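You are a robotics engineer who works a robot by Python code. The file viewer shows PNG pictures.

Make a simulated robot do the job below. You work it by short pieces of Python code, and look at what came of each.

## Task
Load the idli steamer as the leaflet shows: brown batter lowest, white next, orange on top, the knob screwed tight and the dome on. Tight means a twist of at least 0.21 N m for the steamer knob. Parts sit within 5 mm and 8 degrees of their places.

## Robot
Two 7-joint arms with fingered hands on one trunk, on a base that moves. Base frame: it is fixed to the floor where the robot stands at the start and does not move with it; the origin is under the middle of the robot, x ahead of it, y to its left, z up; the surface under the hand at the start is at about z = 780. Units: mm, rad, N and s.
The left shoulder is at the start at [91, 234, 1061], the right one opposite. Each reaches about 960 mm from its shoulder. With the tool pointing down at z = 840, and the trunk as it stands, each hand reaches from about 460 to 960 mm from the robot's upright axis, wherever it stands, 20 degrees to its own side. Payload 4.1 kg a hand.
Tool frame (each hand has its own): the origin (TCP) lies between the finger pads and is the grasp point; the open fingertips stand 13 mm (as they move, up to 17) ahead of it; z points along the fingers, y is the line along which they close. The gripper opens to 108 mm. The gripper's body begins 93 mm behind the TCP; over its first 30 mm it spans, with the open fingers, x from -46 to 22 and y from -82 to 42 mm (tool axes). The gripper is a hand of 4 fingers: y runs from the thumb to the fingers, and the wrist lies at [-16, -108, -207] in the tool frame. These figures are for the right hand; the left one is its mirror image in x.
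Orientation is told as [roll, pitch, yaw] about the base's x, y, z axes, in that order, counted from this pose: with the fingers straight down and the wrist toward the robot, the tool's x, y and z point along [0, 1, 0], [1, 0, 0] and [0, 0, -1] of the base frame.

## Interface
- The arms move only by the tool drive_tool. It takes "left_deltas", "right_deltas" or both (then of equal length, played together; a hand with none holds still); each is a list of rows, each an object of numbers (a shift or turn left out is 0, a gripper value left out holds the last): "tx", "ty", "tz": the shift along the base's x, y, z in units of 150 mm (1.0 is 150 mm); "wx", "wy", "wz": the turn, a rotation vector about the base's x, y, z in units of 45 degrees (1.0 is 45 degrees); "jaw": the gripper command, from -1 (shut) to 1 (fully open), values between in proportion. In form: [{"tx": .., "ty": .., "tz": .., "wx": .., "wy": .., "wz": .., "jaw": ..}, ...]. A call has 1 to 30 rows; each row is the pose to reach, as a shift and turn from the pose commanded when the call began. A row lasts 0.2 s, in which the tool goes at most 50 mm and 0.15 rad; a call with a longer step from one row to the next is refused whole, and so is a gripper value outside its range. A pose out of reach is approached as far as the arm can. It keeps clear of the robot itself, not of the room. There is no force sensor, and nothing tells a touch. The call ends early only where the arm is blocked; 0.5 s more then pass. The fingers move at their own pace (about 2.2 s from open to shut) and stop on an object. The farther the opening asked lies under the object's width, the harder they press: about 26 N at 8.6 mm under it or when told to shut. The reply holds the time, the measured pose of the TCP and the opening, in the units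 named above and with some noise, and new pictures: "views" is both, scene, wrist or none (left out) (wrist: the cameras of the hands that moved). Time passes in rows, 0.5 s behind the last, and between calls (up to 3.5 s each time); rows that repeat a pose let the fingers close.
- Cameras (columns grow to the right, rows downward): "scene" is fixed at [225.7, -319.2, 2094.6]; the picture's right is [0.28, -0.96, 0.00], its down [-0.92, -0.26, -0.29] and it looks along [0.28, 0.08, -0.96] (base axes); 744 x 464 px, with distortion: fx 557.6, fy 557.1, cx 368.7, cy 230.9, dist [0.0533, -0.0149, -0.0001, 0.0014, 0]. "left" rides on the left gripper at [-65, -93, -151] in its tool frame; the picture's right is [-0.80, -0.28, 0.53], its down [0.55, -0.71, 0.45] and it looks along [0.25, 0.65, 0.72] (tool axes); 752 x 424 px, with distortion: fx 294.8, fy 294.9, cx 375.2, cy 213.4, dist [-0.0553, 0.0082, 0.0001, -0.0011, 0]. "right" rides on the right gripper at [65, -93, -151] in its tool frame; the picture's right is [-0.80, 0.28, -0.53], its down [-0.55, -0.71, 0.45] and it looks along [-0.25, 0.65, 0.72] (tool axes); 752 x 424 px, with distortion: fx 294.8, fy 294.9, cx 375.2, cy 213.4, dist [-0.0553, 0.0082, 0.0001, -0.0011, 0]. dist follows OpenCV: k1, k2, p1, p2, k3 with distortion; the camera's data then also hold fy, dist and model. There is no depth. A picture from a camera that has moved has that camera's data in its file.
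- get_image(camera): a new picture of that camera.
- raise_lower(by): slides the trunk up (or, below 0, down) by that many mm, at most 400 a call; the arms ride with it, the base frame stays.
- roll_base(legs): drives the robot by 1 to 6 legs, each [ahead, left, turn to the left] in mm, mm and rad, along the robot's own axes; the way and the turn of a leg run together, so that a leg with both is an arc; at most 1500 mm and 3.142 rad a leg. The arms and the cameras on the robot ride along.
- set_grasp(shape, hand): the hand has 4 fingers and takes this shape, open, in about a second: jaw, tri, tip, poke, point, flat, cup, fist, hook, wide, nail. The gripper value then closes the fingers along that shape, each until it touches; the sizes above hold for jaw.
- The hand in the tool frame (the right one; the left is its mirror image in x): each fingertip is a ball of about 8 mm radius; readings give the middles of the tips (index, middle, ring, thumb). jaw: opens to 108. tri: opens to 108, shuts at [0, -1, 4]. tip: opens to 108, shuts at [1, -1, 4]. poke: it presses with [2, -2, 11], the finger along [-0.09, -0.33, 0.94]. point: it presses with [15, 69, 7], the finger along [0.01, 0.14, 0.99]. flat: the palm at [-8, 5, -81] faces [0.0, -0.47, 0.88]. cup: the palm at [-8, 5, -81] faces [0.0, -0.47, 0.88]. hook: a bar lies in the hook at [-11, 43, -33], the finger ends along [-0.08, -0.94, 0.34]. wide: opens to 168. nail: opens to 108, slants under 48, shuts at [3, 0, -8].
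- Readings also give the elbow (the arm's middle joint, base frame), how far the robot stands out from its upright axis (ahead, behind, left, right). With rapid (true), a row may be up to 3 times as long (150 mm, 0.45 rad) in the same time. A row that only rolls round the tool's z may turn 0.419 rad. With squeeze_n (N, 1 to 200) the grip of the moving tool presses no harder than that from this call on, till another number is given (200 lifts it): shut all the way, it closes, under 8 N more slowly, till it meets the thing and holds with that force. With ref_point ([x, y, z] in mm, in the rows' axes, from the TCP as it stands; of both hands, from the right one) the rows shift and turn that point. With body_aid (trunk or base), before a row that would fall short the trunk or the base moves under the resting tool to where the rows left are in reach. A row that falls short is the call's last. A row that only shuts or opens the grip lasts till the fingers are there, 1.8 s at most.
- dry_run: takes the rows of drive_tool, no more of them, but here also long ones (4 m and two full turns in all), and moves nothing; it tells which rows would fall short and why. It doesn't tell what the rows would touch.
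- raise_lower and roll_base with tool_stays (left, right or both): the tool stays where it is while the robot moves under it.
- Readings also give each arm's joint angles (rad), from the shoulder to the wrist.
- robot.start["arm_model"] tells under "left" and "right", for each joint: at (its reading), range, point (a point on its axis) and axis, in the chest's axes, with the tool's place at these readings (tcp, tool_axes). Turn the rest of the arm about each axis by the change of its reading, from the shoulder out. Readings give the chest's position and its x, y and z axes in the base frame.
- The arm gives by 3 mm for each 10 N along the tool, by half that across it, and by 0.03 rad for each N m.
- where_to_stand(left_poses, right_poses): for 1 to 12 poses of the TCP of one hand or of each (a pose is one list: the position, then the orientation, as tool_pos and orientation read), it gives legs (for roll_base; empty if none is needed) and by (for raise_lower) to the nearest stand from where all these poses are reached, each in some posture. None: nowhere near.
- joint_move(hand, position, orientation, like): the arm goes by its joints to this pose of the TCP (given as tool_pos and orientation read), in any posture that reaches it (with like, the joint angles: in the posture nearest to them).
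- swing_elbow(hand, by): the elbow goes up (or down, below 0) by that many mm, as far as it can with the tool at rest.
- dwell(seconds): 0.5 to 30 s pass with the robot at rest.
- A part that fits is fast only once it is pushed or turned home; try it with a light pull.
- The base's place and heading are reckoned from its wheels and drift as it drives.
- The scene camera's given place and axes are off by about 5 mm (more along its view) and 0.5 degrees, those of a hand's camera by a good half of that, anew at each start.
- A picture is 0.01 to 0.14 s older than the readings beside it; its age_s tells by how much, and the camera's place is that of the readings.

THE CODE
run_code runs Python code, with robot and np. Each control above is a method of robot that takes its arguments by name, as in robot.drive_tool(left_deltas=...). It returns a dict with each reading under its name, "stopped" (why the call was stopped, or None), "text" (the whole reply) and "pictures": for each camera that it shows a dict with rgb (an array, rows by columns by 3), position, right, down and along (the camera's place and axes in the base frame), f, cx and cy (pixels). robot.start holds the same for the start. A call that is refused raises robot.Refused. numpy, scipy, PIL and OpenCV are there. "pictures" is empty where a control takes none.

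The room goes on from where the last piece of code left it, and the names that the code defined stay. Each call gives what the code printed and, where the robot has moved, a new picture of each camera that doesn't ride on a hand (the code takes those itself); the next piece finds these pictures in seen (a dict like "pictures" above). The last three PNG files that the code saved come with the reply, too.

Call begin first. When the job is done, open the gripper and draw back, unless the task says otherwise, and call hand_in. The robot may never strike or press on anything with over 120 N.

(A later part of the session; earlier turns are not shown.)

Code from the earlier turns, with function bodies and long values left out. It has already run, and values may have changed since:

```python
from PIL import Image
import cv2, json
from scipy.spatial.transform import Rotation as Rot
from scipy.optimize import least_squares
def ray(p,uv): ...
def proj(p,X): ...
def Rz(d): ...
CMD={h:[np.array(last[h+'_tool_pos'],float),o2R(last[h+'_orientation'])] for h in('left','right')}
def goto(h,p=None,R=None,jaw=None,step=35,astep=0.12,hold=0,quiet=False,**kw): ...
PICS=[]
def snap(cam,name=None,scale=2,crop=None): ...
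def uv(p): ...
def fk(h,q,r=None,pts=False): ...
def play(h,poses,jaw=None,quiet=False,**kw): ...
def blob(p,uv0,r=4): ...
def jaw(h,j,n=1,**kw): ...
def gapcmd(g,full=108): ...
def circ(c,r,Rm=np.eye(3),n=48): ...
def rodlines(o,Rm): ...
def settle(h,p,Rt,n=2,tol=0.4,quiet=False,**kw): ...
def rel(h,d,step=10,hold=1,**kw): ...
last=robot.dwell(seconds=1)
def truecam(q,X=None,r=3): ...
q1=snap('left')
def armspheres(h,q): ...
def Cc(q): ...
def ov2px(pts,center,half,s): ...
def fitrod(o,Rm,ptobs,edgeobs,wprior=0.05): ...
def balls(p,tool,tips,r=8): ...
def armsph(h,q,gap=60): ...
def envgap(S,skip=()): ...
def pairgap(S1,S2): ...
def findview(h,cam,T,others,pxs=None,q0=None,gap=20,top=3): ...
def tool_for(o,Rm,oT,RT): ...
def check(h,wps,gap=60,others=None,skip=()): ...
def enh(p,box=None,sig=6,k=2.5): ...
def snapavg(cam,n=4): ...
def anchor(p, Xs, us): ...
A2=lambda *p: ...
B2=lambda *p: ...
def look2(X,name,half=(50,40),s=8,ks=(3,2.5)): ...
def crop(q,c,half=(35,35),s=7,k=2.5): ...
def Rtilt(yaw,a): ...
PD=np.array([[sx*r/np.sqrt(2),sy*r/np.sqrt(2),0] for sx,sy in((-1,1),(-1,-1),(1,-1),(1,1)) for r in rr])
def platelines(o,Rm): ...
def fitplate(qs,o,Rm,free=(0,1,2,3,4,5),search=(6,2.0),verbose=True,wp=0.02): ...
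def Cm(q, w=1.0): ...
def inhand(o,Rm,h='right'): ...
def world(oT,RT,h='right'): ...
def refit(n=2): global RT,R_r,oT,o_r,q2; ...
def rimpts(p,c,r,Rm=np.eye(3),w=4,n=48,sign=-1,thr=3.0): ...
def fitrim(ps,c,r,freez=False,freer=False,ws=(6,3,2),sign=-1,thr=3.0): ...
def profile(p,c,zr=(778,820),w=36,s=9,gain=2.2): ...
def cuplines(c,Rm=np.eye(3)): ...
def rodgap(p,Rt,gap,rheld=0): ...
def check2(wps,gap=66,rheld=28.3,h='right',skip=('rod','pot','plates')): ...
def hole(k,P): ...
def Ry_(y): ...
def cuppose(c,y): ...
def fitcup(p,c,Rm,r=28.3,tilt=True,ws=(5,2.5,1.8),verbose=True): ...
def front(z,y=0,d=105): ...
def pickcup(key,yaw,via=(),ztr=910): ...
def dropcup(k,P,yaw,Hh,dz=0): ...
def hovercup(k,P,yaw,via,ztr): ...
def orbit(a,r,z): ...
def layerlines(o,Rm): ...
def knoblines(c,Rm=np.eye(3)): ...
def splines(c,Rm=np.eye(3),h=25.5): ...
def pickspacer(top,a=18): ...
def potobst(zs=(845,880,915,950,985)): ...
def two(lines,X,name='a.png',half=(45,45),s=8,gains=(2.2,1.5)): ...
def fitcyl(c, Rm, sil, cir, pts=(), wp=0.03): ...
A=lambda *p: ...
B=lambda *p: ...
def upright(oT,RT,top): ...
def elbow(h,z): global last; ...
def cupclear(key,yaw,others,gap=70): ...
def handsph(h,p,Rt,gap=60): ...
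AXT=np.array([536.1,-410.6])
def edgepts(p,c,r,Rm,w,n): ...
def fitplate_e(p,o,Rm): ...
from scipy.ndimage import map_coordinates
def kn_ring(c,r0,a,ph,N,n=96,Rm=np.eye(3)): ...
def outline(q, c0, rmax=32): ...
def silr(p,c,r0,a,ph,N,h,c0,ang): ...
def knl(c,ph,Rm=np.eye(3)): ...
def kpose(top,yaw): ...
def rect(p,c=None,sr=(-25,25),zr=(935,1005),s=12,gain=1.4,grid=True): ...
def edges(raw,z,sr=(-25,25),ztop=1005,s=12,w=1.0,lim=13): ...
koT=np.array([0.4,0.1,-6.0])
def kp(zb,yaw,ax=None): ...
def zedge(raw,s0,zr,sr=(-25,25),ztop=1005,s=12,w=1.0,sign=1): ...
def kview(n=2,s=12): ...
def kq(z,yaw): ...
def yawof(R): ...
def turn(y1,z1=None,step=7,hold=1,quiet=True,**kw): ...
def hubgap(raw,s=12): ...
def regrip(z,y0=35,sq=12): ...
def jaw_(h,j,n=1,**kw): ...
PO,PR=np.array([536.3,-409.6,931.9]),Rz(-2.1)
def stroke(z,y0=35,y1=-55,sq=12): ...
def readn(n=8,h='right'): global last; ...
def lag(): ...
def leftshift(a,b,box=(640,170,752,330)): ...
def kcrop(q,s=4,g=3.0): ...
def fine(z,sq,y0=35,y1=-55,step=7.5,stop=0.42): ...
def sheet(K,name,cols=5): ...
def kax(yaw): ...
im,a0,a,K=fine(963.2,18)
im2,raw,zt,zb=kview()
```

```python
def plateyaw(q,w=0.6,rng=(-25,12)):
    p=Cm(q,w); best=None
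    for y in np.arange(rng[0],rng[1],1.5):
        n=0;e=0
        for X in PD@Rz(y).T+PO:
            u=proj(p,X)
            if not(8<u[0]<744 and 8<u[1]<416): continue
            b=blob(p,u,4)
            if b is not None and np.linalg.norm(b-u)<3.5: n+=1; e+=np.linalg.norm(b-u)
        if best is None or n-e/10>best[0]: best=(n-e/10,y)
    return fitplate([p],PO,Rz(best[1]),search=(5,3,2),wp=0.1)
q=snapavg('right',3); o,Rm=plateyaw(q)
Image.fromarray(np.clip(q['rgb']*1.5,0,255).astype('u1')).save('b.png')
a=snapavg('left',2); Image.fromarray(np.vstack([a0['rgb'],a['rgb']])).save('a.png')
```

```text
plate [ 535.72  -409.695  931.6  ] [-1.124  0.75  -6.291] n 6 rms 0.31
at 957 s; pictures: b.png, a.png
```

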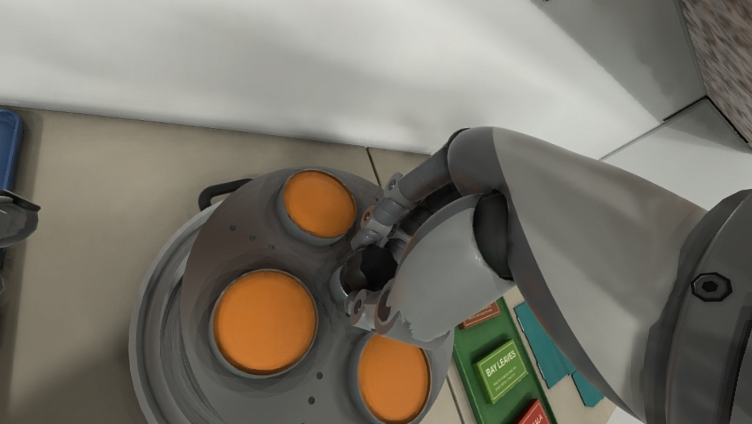

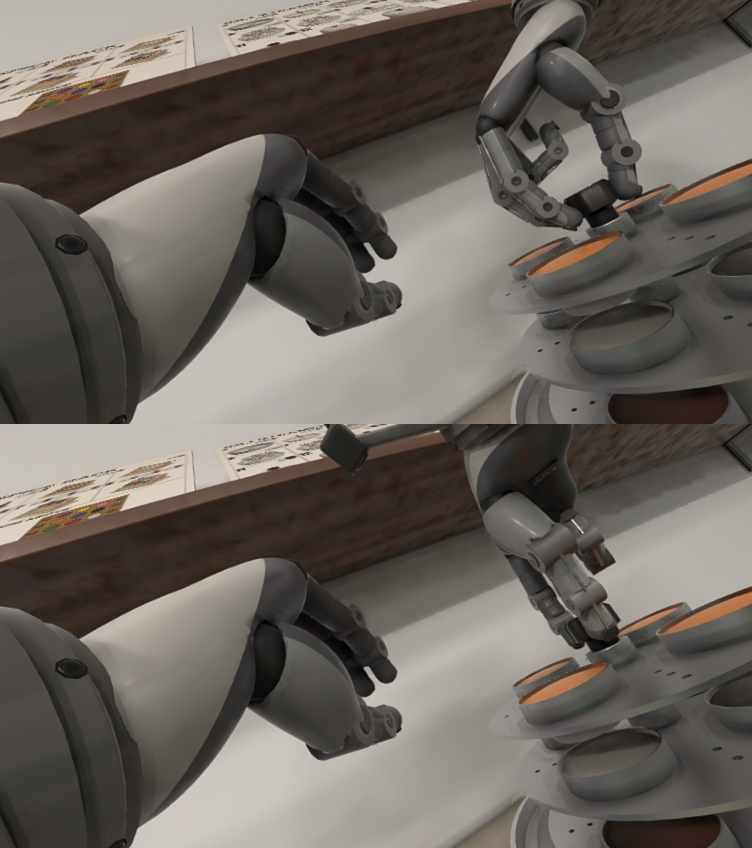

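```python
PYAW=[-6.3]
def pyaw(q):
    try:
        o,Rm=fitplate([Cm(q,0.6)],PO,Rz(PYAW[-1]),search=(7,4,2),wp=0.15,verbose=False,free=(0,1,5)); y=np.degrees(np.arctan2(Rm[1,0],Rm[0,0])); return y,o
    except Exception as e: return np.nan,PO
def fine2(z,sq,y0=35,y1=-55,step=5,stop=0.5,reg=True):
    im=None
    if reg:
        im,raw,zt,zb=regrip(z,y0); print('top',zt,'plate %.1f'%pyaw(snap('right'))[0])
        jaw_('right',-1,2,squeeze_n=sq)
    a0=snapavg('left',2); print('gap',last['right_finger_gap'],'lag %.2f %.2f'%lag()); K=[snap('right')]; p0=PYAW[-1]
    for y in np.arange(y0-step,y1-0.1,-step):
        turn(y,z,step=step,hold=1); K.append(snap('right')); l=lag(); py,o=pyaw(K[-1])
        if np.isfinite(py): PYAW.append(py)
        print('%.1f lag %.2f %.2f'%(y,*l),'gap',last['right_finger_gap'],'tips x',[t[0] for t in np.array(last['right_fingertips'])[[0,1,3]].tolist()],'plate %.1f'%py,o[:2].round(1))
        if min(l)>stop or not np.isfinite(py) or py<p0-4: print('STOP'); break
    return im,a0,snap('left'),K
S0=robot.get_image(camera='scene')['pictures']['scene']['rgb']
im,a0,a,K=fine2(963.2,22)
im2,raw,zt,zb=kview()
Image.fromarray(np.hstack([im[100:,60:540],im2[100:,60:540]])).save('a.png'); sheet(K,'b.png')
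```

```text
top 969.875 plate -5.6
gap 22.2 lag -0.22 -0.18
30.0 lag 0.42 0.40 gap 20.0 tips x [11.3, -10.0, -0.8] plate -6.9 [ 534.6 -412. ]
25.0 lag 0.32 0.21 gap 18.9 tips x [10.0, -10.0, -0.8] plate -8.0 [ 534.4 -411.9]
20.0 lag 0.17 0.06 gap 19.2 tips x [10.0, -10.0, -0.8] plate -8.2 [ 534.2 -411.5]
15.0 lag 0.24 0.36 gap 19.2 tips x [10.0, -10.0, -0.8] plate -8.5 [ 534.4 -411.6]
10.0 lag 0.20 0.25 gap 18.7 tips x [10.7, -10.0, -0.8] plate -8.3 [ 534.2 -411.3]
5.0 lag 0.27 0.15 gap 19.1 tips x [10.2, -10.0, -0.8] plate -8.2 [ 534.4 -410.9]
0.0 lag 0.06 0.11 gap 19.6 tips x [10.2, -10.0, -0.8] plate -8.4 [ 534.4 -411.5]
-5.0 lag 0.24 0.19 gap 19.6 tips x [10.2, -10.0, -0.8] plate -8.1 [ 533.8 -410.9]
-10.0 lag 0.26 0.20 gap 19.6 tips x [10.2, -10.0, -0.8] plate -8.0 [ 534.5 -410.1]
-15.0 lag 0.45 0.36 gap 19.6 tips x [10.2, -10.0, -0.8] plate -8.5 [ 534.  -409.9]
-20.0 lag 0.52 0.42 gap 19.3 tips x [10.0, -8.7, -0.8] plate -8.2 [ 533.8 -410.2]
-25.0 lag 0.42 0.52 gap 19.3 tips x [10.0, -8.7, -0.8] plate -8.5 [ 533.8 -409.1]
-30.0 lag 0.32 0.39 gap 19.0 tips x [11.1, -8.7, -0.8] plate -8.4 [ 534.4 -409.8]
-35.0 lag 0.16 0.24 gap 19.0 tips x [11.1, -8.7, -0.8] plate -8.1 [ 534.8 -409.3]
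-40.0 lag 0.47 0.40 gap 19.0 tips x [11.1, -9.6, -0.8] plate -8.6 [ 534.6 -409.1]
-45.0 lag 0.60 0.67 gap 19.0 tips x [11.1, -9.6, -0.8] plate -8.7 [ 534.9 -409.5]
STOP
at 979 s; pictures: scene, a.png, b.png
```

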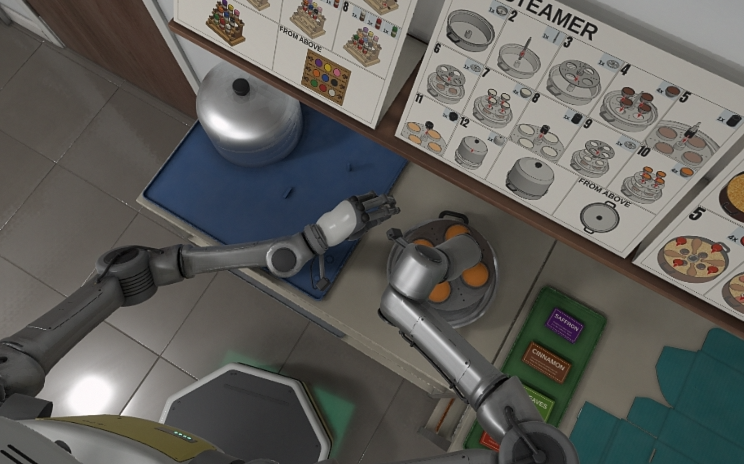

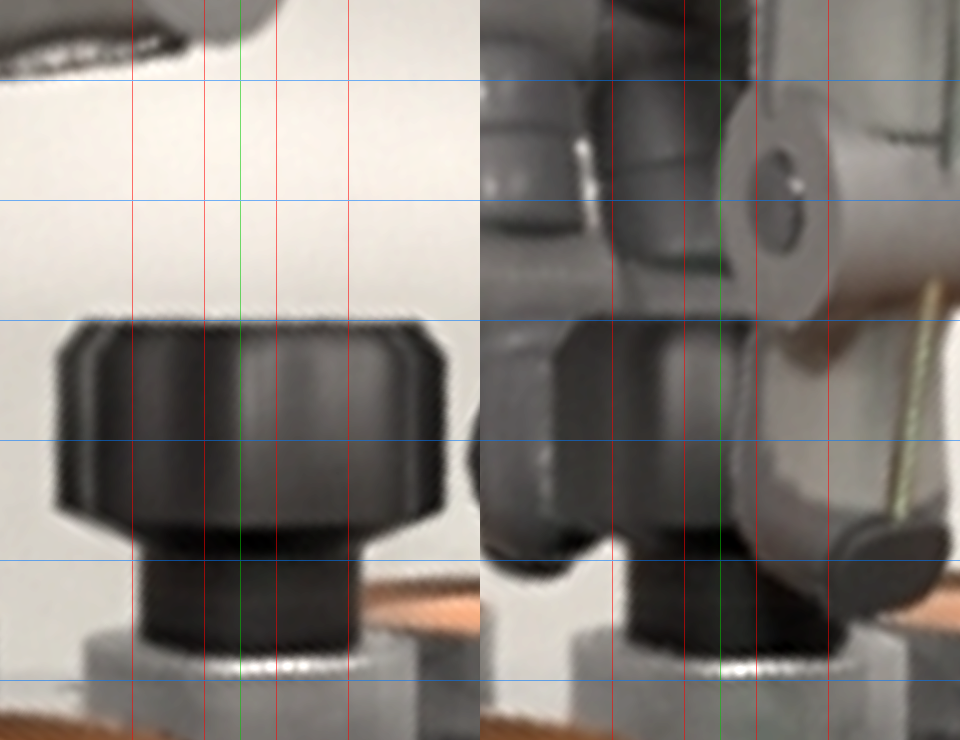

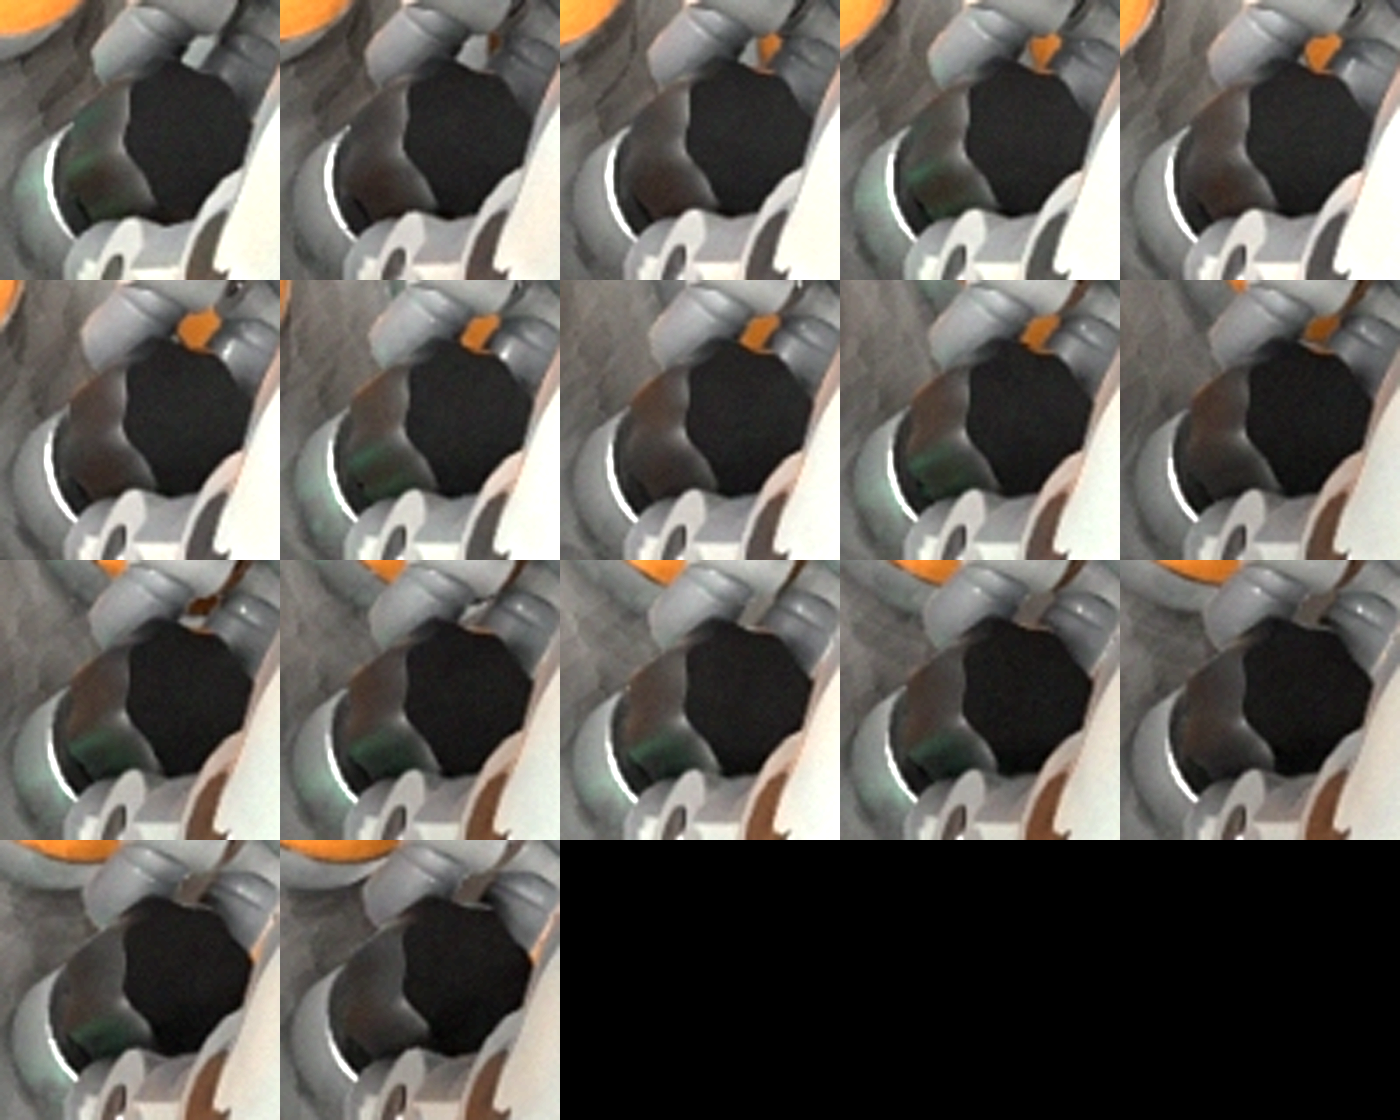

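```python
def camrot(qa,qb,mask=None):
    # small turn and shift of the hand between two pictures, from fixed things on the counter
    A=cv2.cvtColor(qa['rgb'],cv2.COLOR_RGB2GRAY); B=cv2.cvtColor(qb['rgb'],cv2.COLOR_RGB2GRAY)
    B=np.clip(B*(A.mean()/B.mean()),0,255).astype('u1'); A=np.clip(A*2.0,0,255).astype('u1'); B=np.clip(B*2.0,0,255).astype('u1')
    p=Cm(qa,1); m=np.full(A.shape,255,'u1')
    cv2.fillPoly(m,[np.array([[330,424],[335,250],[380,160],[450,115],[520,115],[752,185],[752,424],[600,400],[520,310],[470,350]],'i4')],0)
    cv2.fillPoly(m,[proj(p,circ(np.r_[AXT,935],112)).astype('i4')],0); cv2.fillPoly(m,[proj(p,circ(np.r_[AXT,880],112)).astype('i4')],0)
    m[170:290,:60]=0
    P=cv2.goodFeaturesToTrack(A,120,0.02,8,mask=m); Q,st,er=cv2.calcOpticalFlowPyrLK(A,B,P,None,winSize=(19,19),maxLevel=2)
    P=P[st[:,0]==1,0]; Q=Q[st[:,0]==1,0]
    X=[]
    for u in P:
        d=ray(p,u)[0]; o=p['position']; du=uv(o+d)[0]-uv(o)[0]
        t=min((783-o[2])/d[2] if d[2]<0 else 1e9,(855-uv(o)[0])/du if du>0 else 1e9,1500); X.append(o+d*t)
    X=np.array(X); c=qa['cmd'][0]
    def f(x):
        R_=Rot.from_rotvec(np.radians(x[:3])).as_matrix(); return np.r_[(proj(p,(X-c-x[3:])@R_+c)-Q).ravel(),x[3:]*0.1]
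    s=least_squares(f,np.zeros(6),loss='cauchy',f_scale=0.2)
    print('turn deg',s.x[:3].round(3),'shift',s.x[3:].round(2),'n',len(P),'med res %.2f'%np.median(np.abs(s.fun[:-3]))); return s.x
def windup():
    r0=readn(3); qa=snapavg('right',4); y=yawof(CMD['right'][1])
    jaw_('right',gapcmd(43),2); r1=readn(3); qb=snapavg('right',4)
    print('held lag',(np.degrees(r0['O'][:,2]).mean()-y).round(2),(r0['Y'].mean()-y).round(2),'free lag',(np.degrees(r1['O'][:,2]).mean()-y).round(2),(r1['Y'].mean()-y).round(2))
    x=camrot(qa,qb); print('twist about %.2f N m'%(-np.radians(x[2])/0.03)); return qa,qb
qa,qb=windup()
Image.fromarray(np.clip(np.vstack([qa['rgb'],qb['rgb']])*1.6,0,255).astype('u1')).save('a.png'); print(pyaw(qa),pyaw(qb))
```

```text
held lag 0.6 0.67 free lag 0.29 0.2
turn deg [ 0.073  0.045 -0.297] shift [-1.12  0.74  0.9 ] n 58 med res 0.11
twist about 0.17 N m
(np.float64(-8.70734814768317), array([ 534.601, -409.546,  931.9  ])) (np.float64(-7.859235568551452), array([ 536.779, -410.898,  931.9  ]))
at 984 s; pictures: scene, a.png
```

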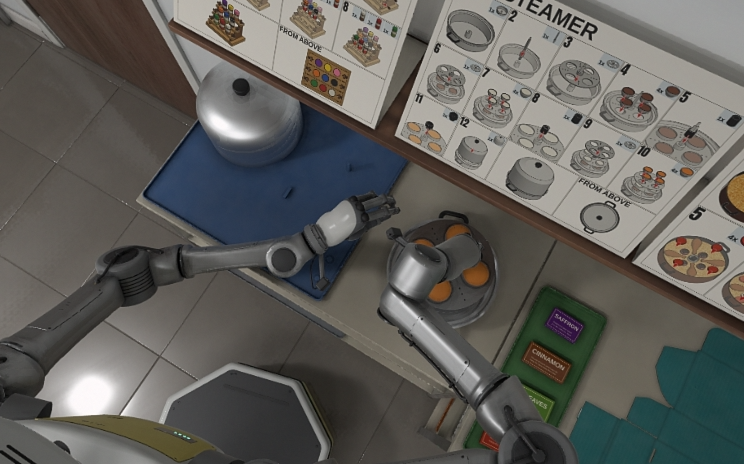

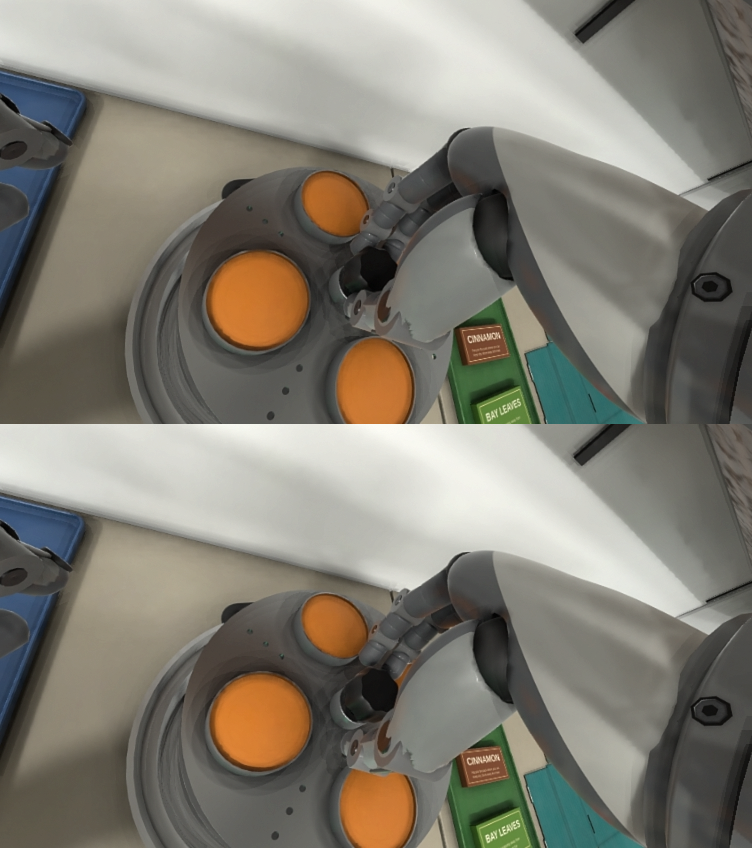

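```python
PYAW.append(-8.0)
im,a0,a,K=fine2(965.0,30,y0=15,y1=-50,step=4,stop=0.8)
im2,raw,zt,zb=kview()
Image.fromarray(np.hstack([im[100:,60:540],im2[100:,60:540]])).save('a.png'); sheet(K,'b.png')
```

```text
top 970.04 plate -7.4
gap 20.6 lag -0.22 -0.19
11.0 lag 0.52 0.58 gap 21.0 tips x [10.7, -9.4, -0.7] plate -9.1 [ 535.8 -411.2]
7.0 lag 0.39 0.36 gap 21.5 tips x [10.9, -9.4, -0.7] plate -9.6 [ 536.1 -411. ]
3.0 lag 0.61 0.32 gap 21.5 tips x [10.9, -9.4, -0.7] plate -9.6 [ 535.4 -411.4]
-1.0 lag 0.60 0.54 gap 21.0 tips x [10.9, -9.4, -1.0] plate -9.8 [ 535.5 -410.9]
-5.0 lag 0.07 0.07 gap 21.0 tips x [10.9, -9.4, -1.0] plate -9.6 [ 536.  -411.5]
-9.0 lag 0.52 0.44 gap 20.9 tips x [10.9, -9.4, -1.0] plate -9.9 [ 534.4 -411.1]
-13.0 lag 0.39 0.31 gap 20.9 tips x [10.9, -9.4, -1.0] plate -10.0 [ 535.6 -410.9]
-17.0 lag 0.50 0.43 gap 21.0 tips x [10.9, -9.4, -1.0] plate -10.1 [ 535.5 -411. ]
-21.0 lag 0.26 0.29 gap 20.9 tips x [10.9, -7.2, -1.0] plate -9.9 [ 535.3 -411. ]
-25.0 lag 0.42 0.28 gap 20.8 tips x [10.5, -6.8, -1.0] plate -9.9 [ 535.1 -412. ]
-29.0 lag 0.47 0.48 gap 21.3 tips x [9.3, -9.0, -0.4] plate -9.9 [ 534.4 -412. ]
-33.0 lag 0.74 0.78 gap 21.6 tips x [9.3, -9.8, -0.4] plate -10.0 [ 534.4 -412.7]
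-37.0 lag 0.62 0.53 gap 21.7 tips x [9.3, -9.8, -0.4] plate -9.7 [ 534.3 -412.6]
-41.0 lag 0.38 0.38 gap 21.7 tips x [9.3, -9.8, -0.4] plate -9.7 [ 533.5 -412.3]
-45.0 lag 0.37 0.38 gap 21.3 tips x [10.5, -9.0, -0.4] plate -9.5 [ 533.9 -412.5]
-49.0 lag 0.64 0.55 gap 21.3 tips x [10.5, -8.5, -0.4] plate -9.5 [ 534.1 -411.5]
at 1002 s; pictures: scene, a.png, b.png
```

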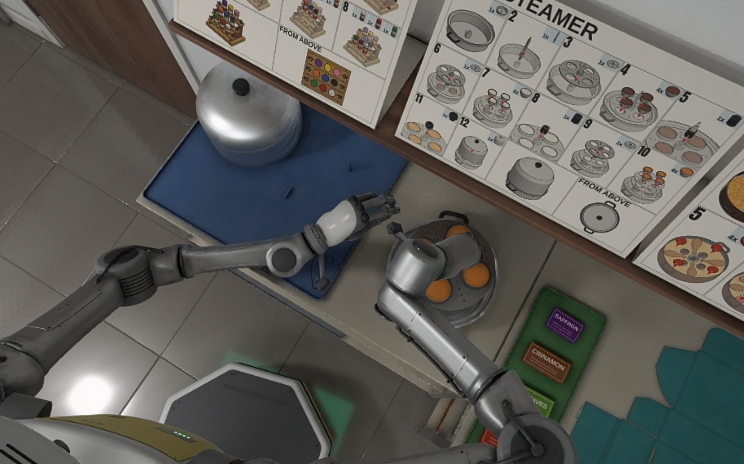

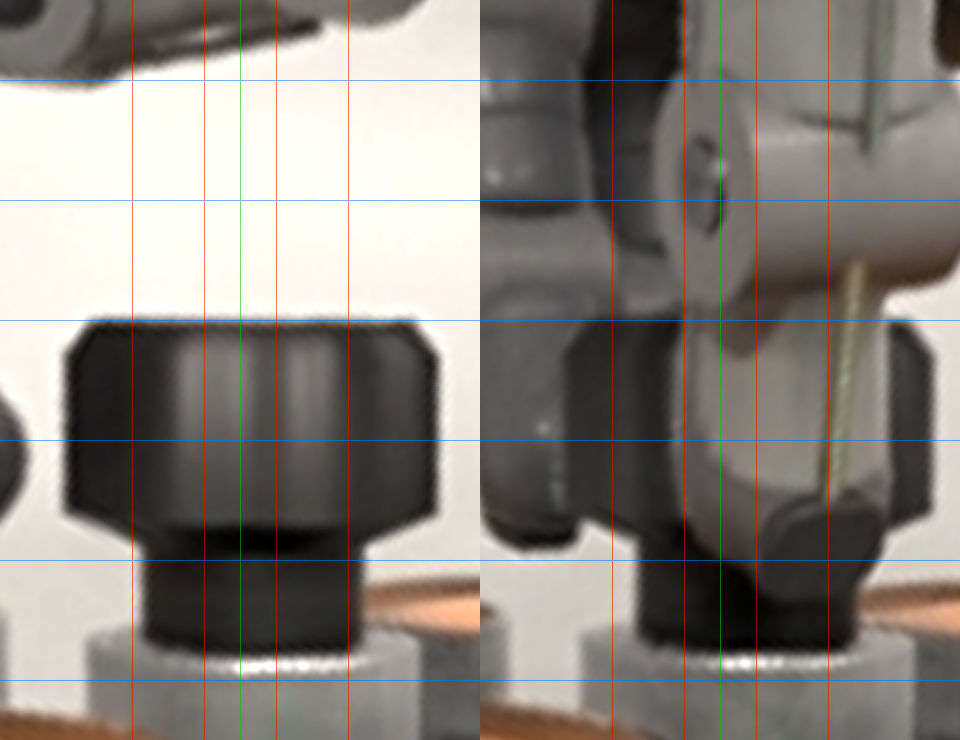

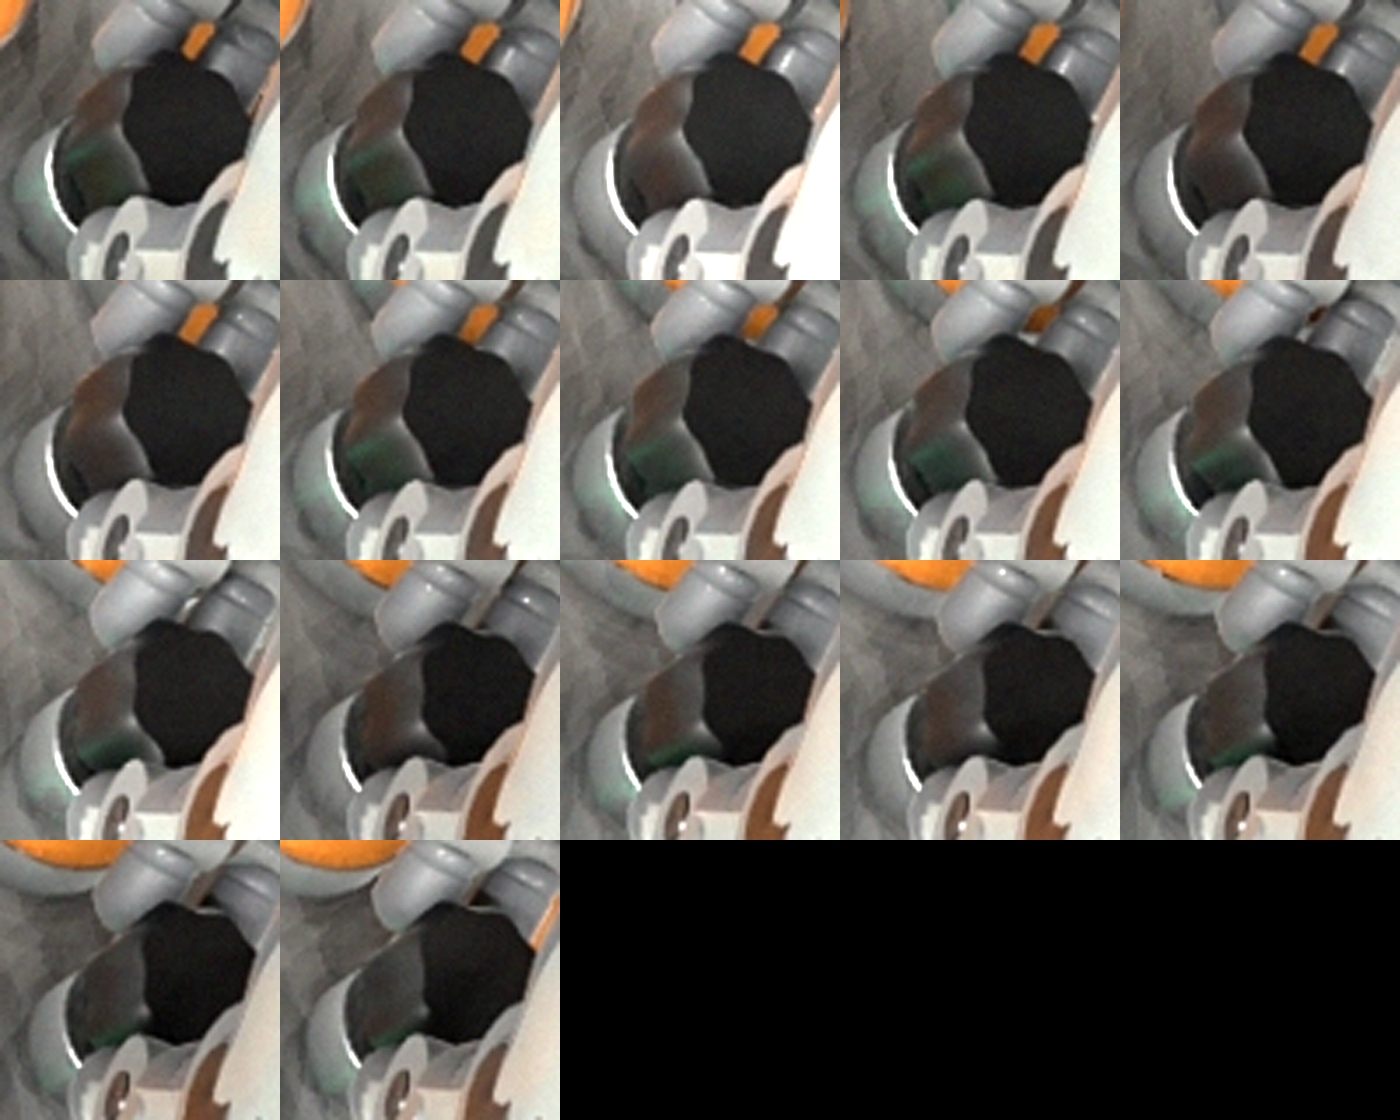

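```python
qa,qb=windup(); print(pyaw(qa),pyaw(qb))
S1=robot.get_image(camera='scene')['pictures']['scene']['rgb']
def sc(im,b=(425,200,485,235),s=10): return np.clip(cv2.resize(im[b[1]:b[3],b[0]:b[2]],None,fx=s,fy=s,interpolation=cv2.INTER_CUBIC)*1.8,0,255).astype('u1')
sp=[p for p in PICS if isinstance(p,dict) and p.get('cam')=='scene']; print(len(sp))
first=robot.start['pictures']['scene']['rgb'] if not sp else sp[-1]['rgb']
Image.fromarray(np.hstack([sc(S0),sc(S1)])).save('a.png')
def shift(A,B,b):
    a=A[b[1]:b[3],b[0]:b[2]].mean(2).astype('f4'); c=B[b[1]:b[3],b[0]:b[2]].mean(2).astype('f4'); M=np.eye(2,3,dtype='f4')
    cv2.findTransformECC(a,c,M,cv2.MOTION_TRANSLATION,None,None,1); return M[:,2]
print('handle',shift(S0,S1,(434,206,472,222)),'spice',shift(S0,S1,(540,300,590,345)))
```

```text
held lag 0.47 0.49 free lag 0.3 0.23
turn deg [ 0.016  0.137 -0.455] shift [-0.35 -0.58  1.04] n 63 med res 0.09
twist about 0.26 N m
(np.float64(-9.438646827479042), array([ 534.323, -411.475,  931.9  ])) (np.float64(-8.419660277004693), array([ 535.456, -410.703,  931.9  ]))
2
Traceback (most recent call last):
  File "code167", line 10, in <module>
    print('handle',shift(S0,S1,(434,206,472,222)),'spice',shift(S0,S1,(540,300,590,345)))
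                   ~~~~~^^^^^^^^^^^^^^^^^^^^^^^^^
  File "code167", line 9, in shift
    cv2.findTransformECC(a,c,M,cv2.MOTION_TRANSLATION,None,None,1); return M[:,2]
    ~~~~~~~~~~~~~~~~~~~~^^^^^^^^^^^^^^^^^^^^^^^^^^^^^^^^^^^^^^^^^^
cv2.error: OpenCV(4.12.0) /io/opencv/modules/video/src/ecc.cpp:408: error: (-215:Assertion failed) criteria.type & TermCriteria::COUNT || criteria.type & TermCriteria::EPS in function 'findTransformECC'
at 1007 s; pictures: scene, a.png
```

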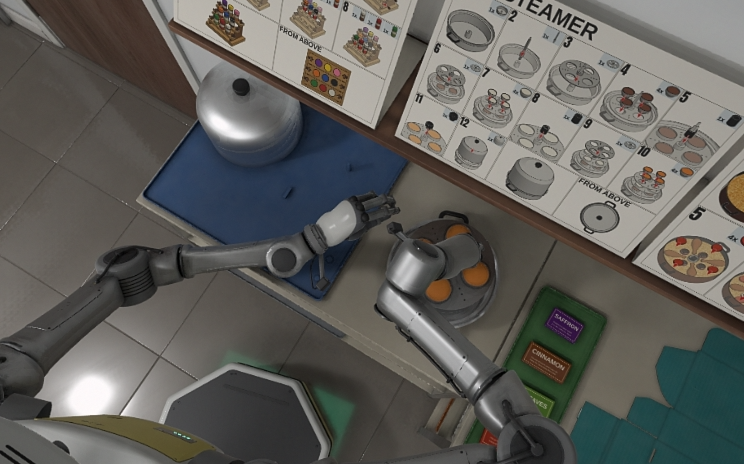

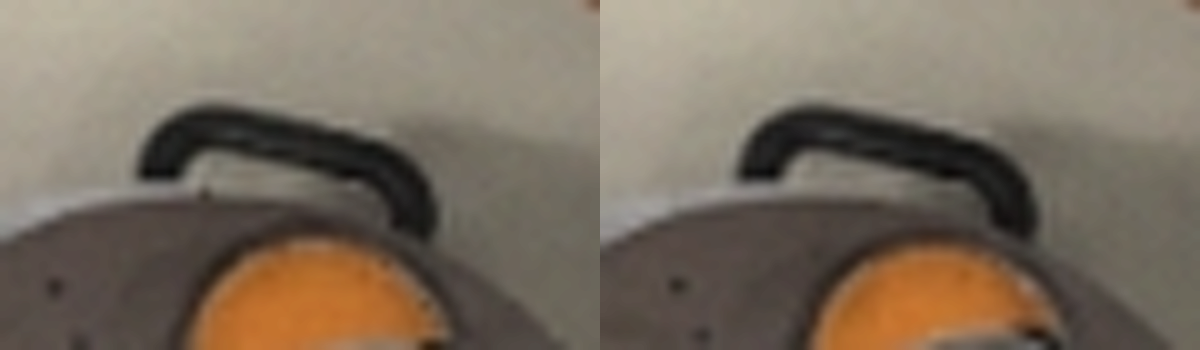

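```python
def topview(q,z=971.5,s=9,r=22,g=4.0):
    p=Cm(q,0.7); X,Y=np.meshgrid(np.arange(-r,r,1/s),np.arange(-r,r,1/s))
    P=np.c_[AXT[0]-Y.ravel(),AXT[1]-X.ravel(),np.full(X.size,z)]; u=proj(p,P).astype('f4')
    im=cv2.remap(q['rgb'],u[:,0].reshape(X.shape),u[:,1].reshape(X.shape),cv2.INTER_CUBIC)
    return np.clip(im*g,0,255).astype('u1')
def short(y0,d,z=964.5,sq=40,step=5):
    turn(y0,z,step=12,hold=2); q0=snapavg('right',3); l0=kview()[0]
    jaw_('right',-1,2,squeeze_n=sq); out=[]
    for y in np.arange(y0-step,y0-d-0.1,-step):
        turn(y,z,step=step,hold=1); out.append(np.mean(lag()))
    print('lags',np.round(out,2),'gap',last['right_finger_gap'])
    qa,qb=windup(); print('plate held %.1f free %.1f'%(pyaw(qa)[0],pyaw(qb)[0]))
    turn(y0,z,step=12,hold=2); q1=snapavg('right',3); l1=kview()[0]
    return np.hstack([topview(q0),topview(q1)]),np.hstack([l0[380:,60:540],l1[380:,60:540]])
PYAW.append(-9)
t1,l1=short(-20,25)
t2,l2=short(-20,25)
Image.fromarray(np.vstack([t1,t2])).save('a.png'); Image.fromarray(np.vstack([l1,l2])).save('b.png')
```

```text
lags [0.09 0.26 0.72 0.63 0.64] gap 20.3
held lag 0.54 0.57 free lag 0.08 0.05
turn deg [ 0.051  0.054 -0.512] shift [ 0.61 -0.6   0.25] n 52 med res 0.10
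twist about 0.30 N m
plate held -10.3 free -8.8
lags [0.33 0.4  0.44 0.68 0.46] gap 21.3
held lag 0.48 0.44 free lag -0.03 -0.06
turn deg [-0.038  0.038 -0.618] shift [-0.43 -1.03  0.07] n 50 med res 0.09
twist about 0.36 N m
plate held -10.5 free -8.8
at 1034 s; pictures: scene, a.png, b.png
```

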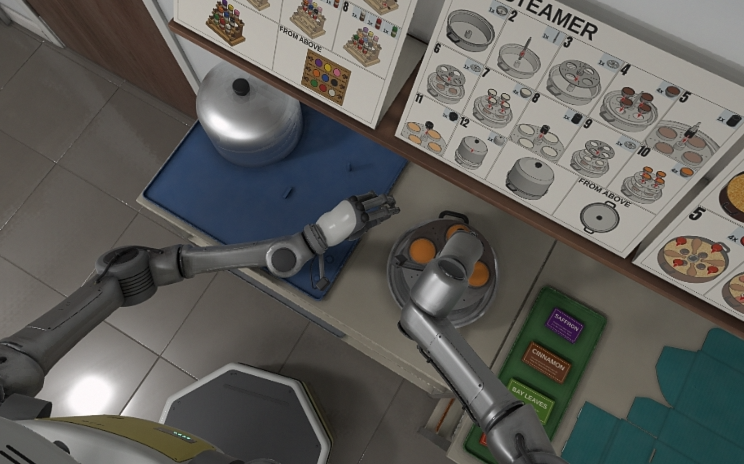

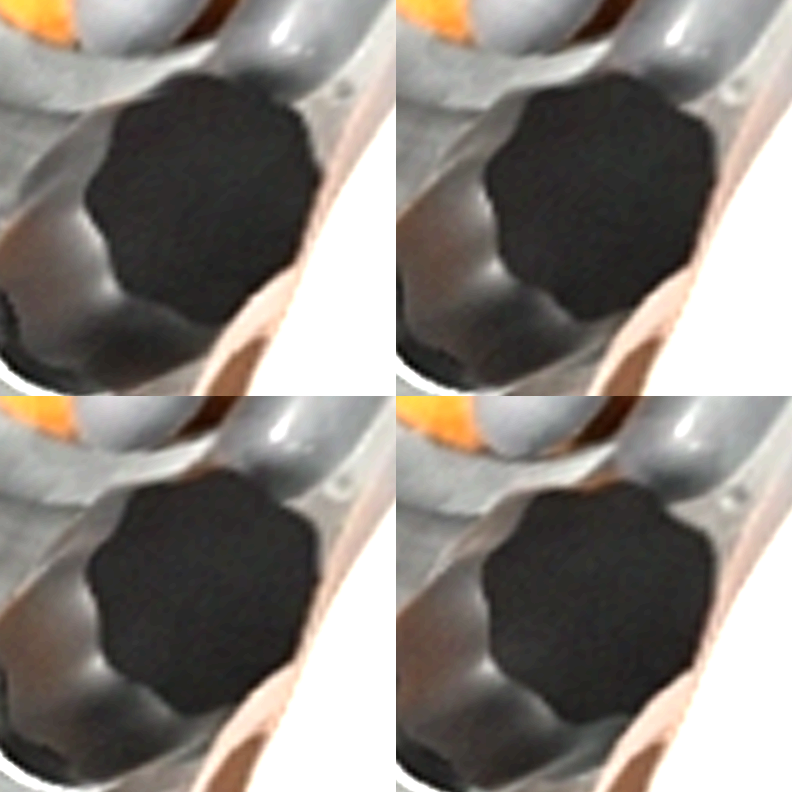

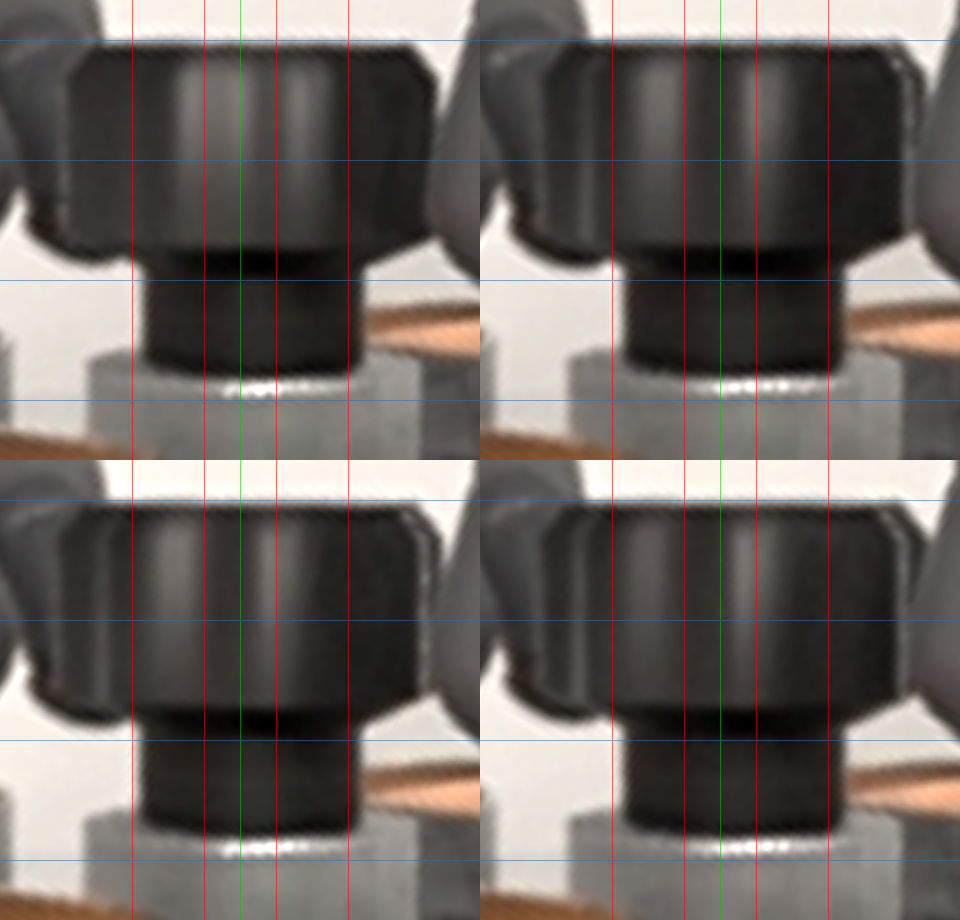

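```python
z=964.5; y0=9.5
turn(y0,z,step=12,hold=2); q0=snapavg('right',3)
jaw_('right',-1,2,squeeze_n=40); print('gap',last['right_finger_gap'],last['right_fingertips'])
turn(y0-22,z,step=4.5,hold=2); print('gap',last['right_finger_gap'],last['right_fingertips'])
base=[CMD['right'][0].copy(),CMD['right'][1].copy()]
Q=[];RR=[];LL=[]
for dx in (0,1.2,2.4):
    if dx: goto('right',base[0]+base[1]@np.array([dx,0,0]),step=1.2,hold=2,quiet=True)
    r=readn(2); Q.append(snapavg('right',4)); RR.append(r); LL.append(kview())
    print('dx',dx,'lag %.2f %.2f'%lag(),'plate',pyaw(Q[-1]),'stem',edges(LL[-1][1],947))
jaw_('right',gapcmd(43),2); r1=readn(2); qb=snapavg('right',4); print('free lag %.2f %.2f'%lag(),pyaw(qb),edges(kview()[1],947))
for q,r in zip(Q,RR):
    x=camrot(q,qb); print('   joints',(r['J'].mean(0)-r1['J'].mean(0)).round(4),' hand shift in tool x,y beyond the commanded',(base[1].T@(x[3:]-(qb['cmd'][0]-q['cmd'][0]))).round(2))
turn(y0,z,step=12,hold=2); q1=snapavg('right',3)
Image.fromarray(np.hstack([topview(q0),topview(Q[0]),topview(q1)])).save('a.png')
```

```text
gap 21.8 [[10.0, 18.1, 4.4], [-11.1, 18.2, 4.2], [-26.2, -6.9, -68.3], [-1.8, -21.4, 3.4]]
gap 21.7 [[9.6, 16.1, 4.5], [-10.3, 19.1, 4.0], [-27.0, -3.6, -71.5], [-1.8, -21.4, 3.4]]
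dx 0 lag 0.35 0.37 plate (np.float64(-9.952327752986774), array([ 534.852, -411.763,  931.9  ])) stem (np.float64(0.96), np.float64(18.25))
dx 1.2 lag 0.30 0.36 plate (np.float64(-9.841572934712241), array([ 535.485, -411.129,  931.9  ])) stem (np.float64(0.54), np.float64(18.42))
dx 2.4 lag 0.30 0.29 plate (np.float64(-9.731908882201191), array([ 535.596, -410.399,  931.9  ])) stem (np.float64(0.33), np.float64(18.5))
free lag 0.01 0.05 (np.float64(-8.779274756794607), array([ 534.877, -411.281,  931.9  ])) (np.float64(0.75), np.float64(18.33))
turn deg [-0.137  0.009 -0.466] shift [0.58 5.31 1.73] n 55 med res 0.23
   joints [-0.001  0.006 -0.003 -0.003  0.     0.012 -0.009]  hand shift in tool x,y beyond the commanded [ 2.91 -0.58 -1.73]
turn deg [-0.193 -0.03  -0.428] shift [0.49 4.28 0.73] n 58 med res 0.15
   joints [ 0.     0.002 -0.001 -0.001  0.     0.007 -0.005]  hand shift in tool x,y beyond the commanded [ 3.08 -0.44 -0.73]
turn deg [-0.07  -0.071 -0.339] shift [-0.13  2.66  0.56] n 57 med res 0.13
   joints [ 0.     0.    -0.001 -0.003  0.     0.005 -0.005]  hand shift in tool x,y beyond the commanded [ 2.57 -0.71 -0.56]
Traceback (most recent call last):
  File "code169", line 14, in <module>
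    turn(y0,z,step=12,hold=2); q1=snapavg('right',3)
    ~~~~^^^^^^^^^^^^^^^^^^^^^
  File "code151", line 8, in turn
    return play('right',ps+[ps[-1]]*hold,quiet=quiet,**kw)
  File "code16", line 14, in play
    return _play(h,poses,jaw,quiet,**kw)
  File "code7", line 7, in play
    last=robot.drive_tool(**{h+'_deltas':rows},**kw)
Refused: row 1 steps farther than a row can; nothing moved
at 1047 s; pictures: scene
```

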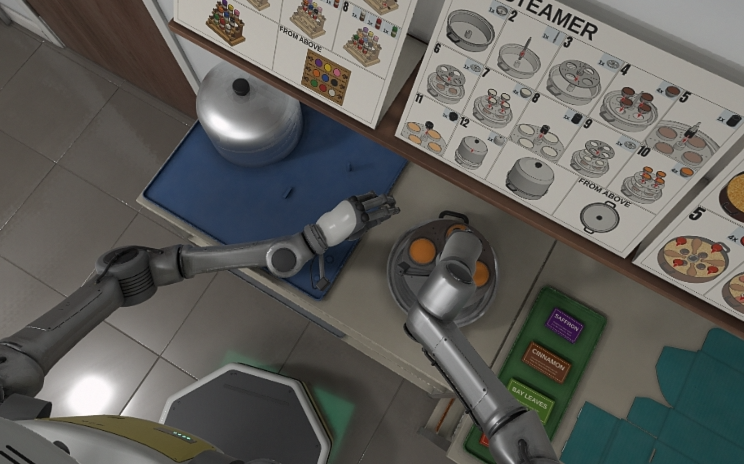

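```python
turn(y0,z,step=8,hold=2); q1=snapavg('right',3)
Image.fromarray(np.hstack([topview(q0),topview(Q[0]),topview(Q[2]),topview(q1)])).save('a.png')
q=np.array(last['right_joint angles']); p0_,R0_=fk('right',q)
for j in range(7):
    d=q.copy(); d[j]+=0.001; p1,R1=fk('right',d); print(j+1,'axis',(Rot.from_matrix(R1@R0_.T).as_rotvec()/0.001).round(2),'tcp mm/mrad',(p1-p0_).round(3))
print(robot.start['arm_model']['right'])
```

```text
1 axis [-0.   -0.96  0.29] tcp mm/mrad [0.299 0.151 0.492]
2 axis [-0.35 -0.28 -0.9 ] tcp mm/mrad [-0.105 -0.528  0.203]
3 axis [ 0.18 -0.96  0.23] tcp mm/mrad [0.279 0.155 0.44 ]
4 axis [0.35 0.28 0.9 ] tcp mm/mrad [-0.243  0.467 -0.05 ]
5 axis [ 0.68  0.58 -0.44] tcp mm/mrad [-0.101  0.052 -0.087]
6 axis [ 0.73 -0.48  0.49] tcp mm/mrad [0.083 0.201 0.076]
7 axis [ 0.6  0.1 -0.8] tcp mm/mrad [0.007 0.04  0.01 ]
{'at': [0.90635, 1.57725, -0.1316, 2.04361, -1.56923, 1.67988, -2.41868], 'range': [[-1.15192, 2.96706], [-0.40143, 2.56563], [-2.56563, 2.56563], [0.03491, 2.51327], [-2.86234, 2.86234], [-2.00713, 2.00713], [-3.00197, 3.00197]], 'point': [[66.1, -164.7, 0.7], [83.2, -235.8, 8.8], [109.3, -346.9, 21.9], [192.6, -598.3, 73.5], [264.7, -552.5, 143.0], [348.7, -355.8, 237.6], [382.0, -355.9, 193.9]], 'axis': [[-0.0011, -0.9551, 0.2964], [-0.6138, -0.2334, -0.7542], [0.2273, -0.9671, 0.1142], [-0.669, -0.0699, 0.74], [0.5265, 0.6582, 0.5381], [-0.5257, 0.7495, -0.4024], [0.6069, -0.0011, -0.7948]], 'slides': [False, False, False, False, False, False, False], 'tcp': [458.2, -339.9, 31.3], 'tool_axes': [[0.0002, 1.0, -0.0011], [1.0, -0.0002, 0.0064], [0.0064, -0.0011, -1.0]]}
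at 1048 s; pictures: scene, a.png
```

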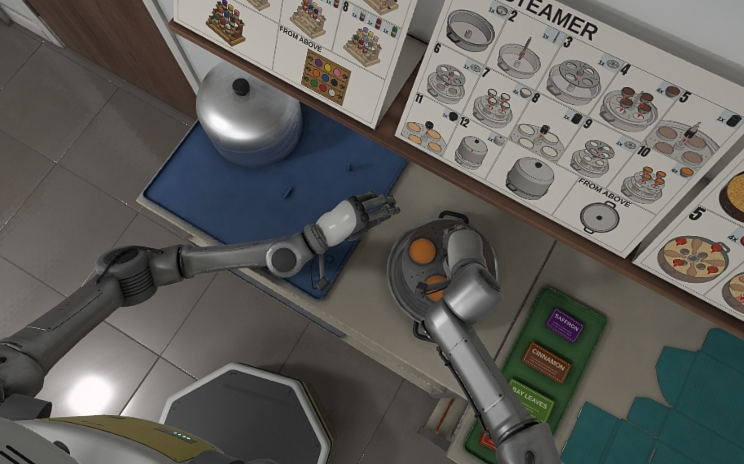

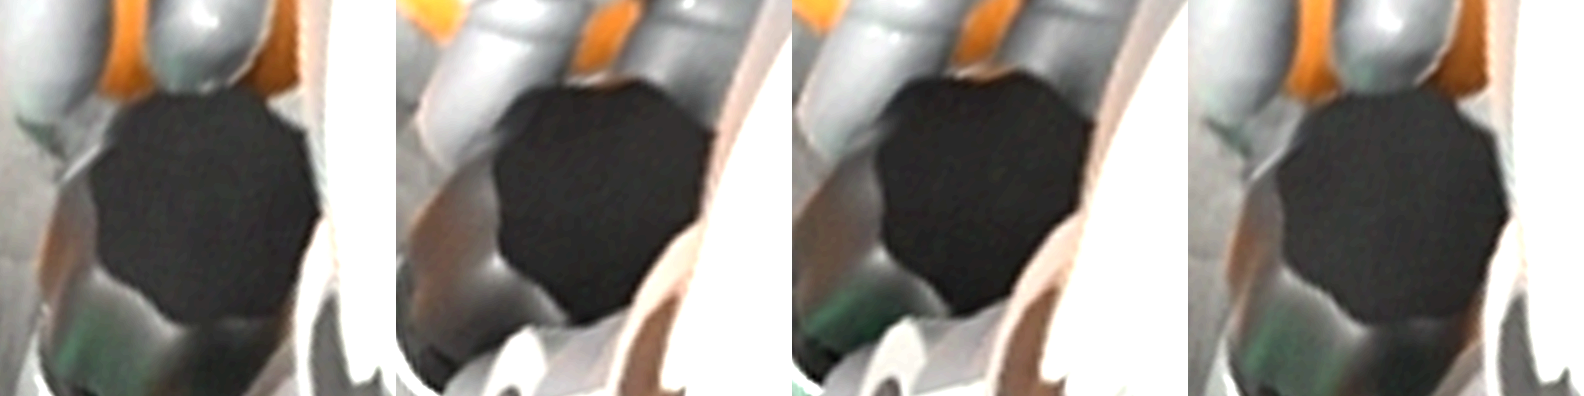

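```python
def kphase(q,z=971.5,arc=(35,195)):
    p=Cm(q,0.7); G=cv2.GaussianBlur(q['rgb'].astype('f4').mean(2),(0,0),0.5); c=AXT+[0,-0.5]
    for it in range(3):
        th=np.radians(np.arange(arc[0],arc[1],2.0)); rr=np.arange(10.5,16,0.1); R_=[]
        for t in th:
            u=proj(p,np.c_[c[0]+rr*np.cos(t),c[1]+rr*np.sin(t),np.full(len(rr),z)]); v=map_coordinates(G,[u[:,1],u[:,0]],order=1); g=np.gradient(np.log(v+3)); i=np.argmax(g[:45]); R_.append((rr[i],g[i]))
        R_=np.array(R_); w=np.clip(R_[:,1]/np.median(R_[:,1]),0,1)
        A=np.c_[np.cos(th),np.sin(th),np.cos(8*th),np.sin(8*th)]
        s=least_squares(lambda x:(A@x+12.9-R_[:,0])*w,np.zeros(4),loss='cauchy',f_scale=0.25); c=c+s.x[:2]
    return round(np.degrees(np.arctan2(s.x[3],s.x[2]))/8%45,1),round(np.hypot(*s.x[2:]),2),c.round(1)
print(kphase(q0),kphase(q1),kphase(Q[0],arc=(35,170)))
def look():
    turn(-20,964.5,step=8,hold=2); q=snapavg('right',3); ph=kphase(q); print('   lobe phase',ph,'plate %.1f'%pyaw(q)[0]); return q
def twist(y0,d,z=964.5,off=(0,0),offend=None,step=5):
    global koT
    k0=koT.copy(); offend=off if offend is None else offend
    koT=k0+[off[0],off[1],0]; turn(y0,z,step=8,hold=2)
    jaw_('right',-1,2,squeeze_n=200); g=last['right_finger_gap']
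    n=int(round(d/step)); ps=[]
    for t in np.arange(1,n+1)/n:
        koT=k0+np.r_[np.array(off)*(1-t)+np.array(offend)*t,0]; ps.append(kq(z,y0-d*t))
    play('right',ps+[ps[-1]],quiet=True); koT=k0
    print('start',y0,'z',z,'off',off,offend,'gap',g,last['right_finger_gap'],np.array(last['right_fingertips'])[[0,1,3]].tolist())
    qa,qb=windup(); print('   held phase',kphase(qa,arc=(20,160)),'plate %.1f'%pyaw(qa)[0])
    return look()
LK=[look()]
LK.append(twist(-15,30))
LK.append(twist(-15,30,z=962))
Image.fromarray(np.hstack([topview(q) for q in LK])).save('a.png')
```

```text
(np.float64(30.1), np.float64(0.57), array([ 535.5, -411.7])) (np.float64(28.4), np.float64(0.49), array([ 535.5, -411.5])) (np.float64(26.8), np.float64(0.6), array([ 536.1, -412.4]))
   lobe phase (np.float64(28.8), np.float64(0.56), array([ 535.5, -412. ])) plate -8.8
start -15 z 964.5 off (0, 0) (0, 0) gap 26.9 22.3 [[10.0, 14.7, 3.2], [-7.1, 21.6, 4.2], [-0.7, -21.2, 2.1]]
held lag 0.48 0.61 free lag -0.15 -0.09
turn deg [ 0.029  0.178 -0.727] shift [-0.97 -1.5   0.12] n 46 med res 0.13
twist about 0.42 N m
   held phase (np.float64(24.3), np.float64(0.66), array([ 534.2, -413.7])) plate -9.9
   lobe phase (np.float64(24.0), np.float64(0.48), array([ 535.7, -412.4])) plate -8.7
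start -15 z 962 off (0, 0) (0, 0) gap 24.4 22.0 [[10.7, 14.7, 3.6], [-8.7, 20.4, 4.5], [-1.5, -19.6, 2.2]]
held lag 0.6 0.57 free lag -0.03 -0.05
turn deg [ 0.044  0.177 -0.69 ] shift [-0.55 -1.91  0.81] n 51 med res 0.16
twist about 0.40 N m
   held phase (np.float64(7.9), np.float64(1.17), array([ 537.2, -410.8])) plate -9.6
   lobe phase (np.float64(21.2), np.float64(0.59), array([ 535.2, -411.9])) plate -8.2
at 1070 s; pictures: scene, a.png
```

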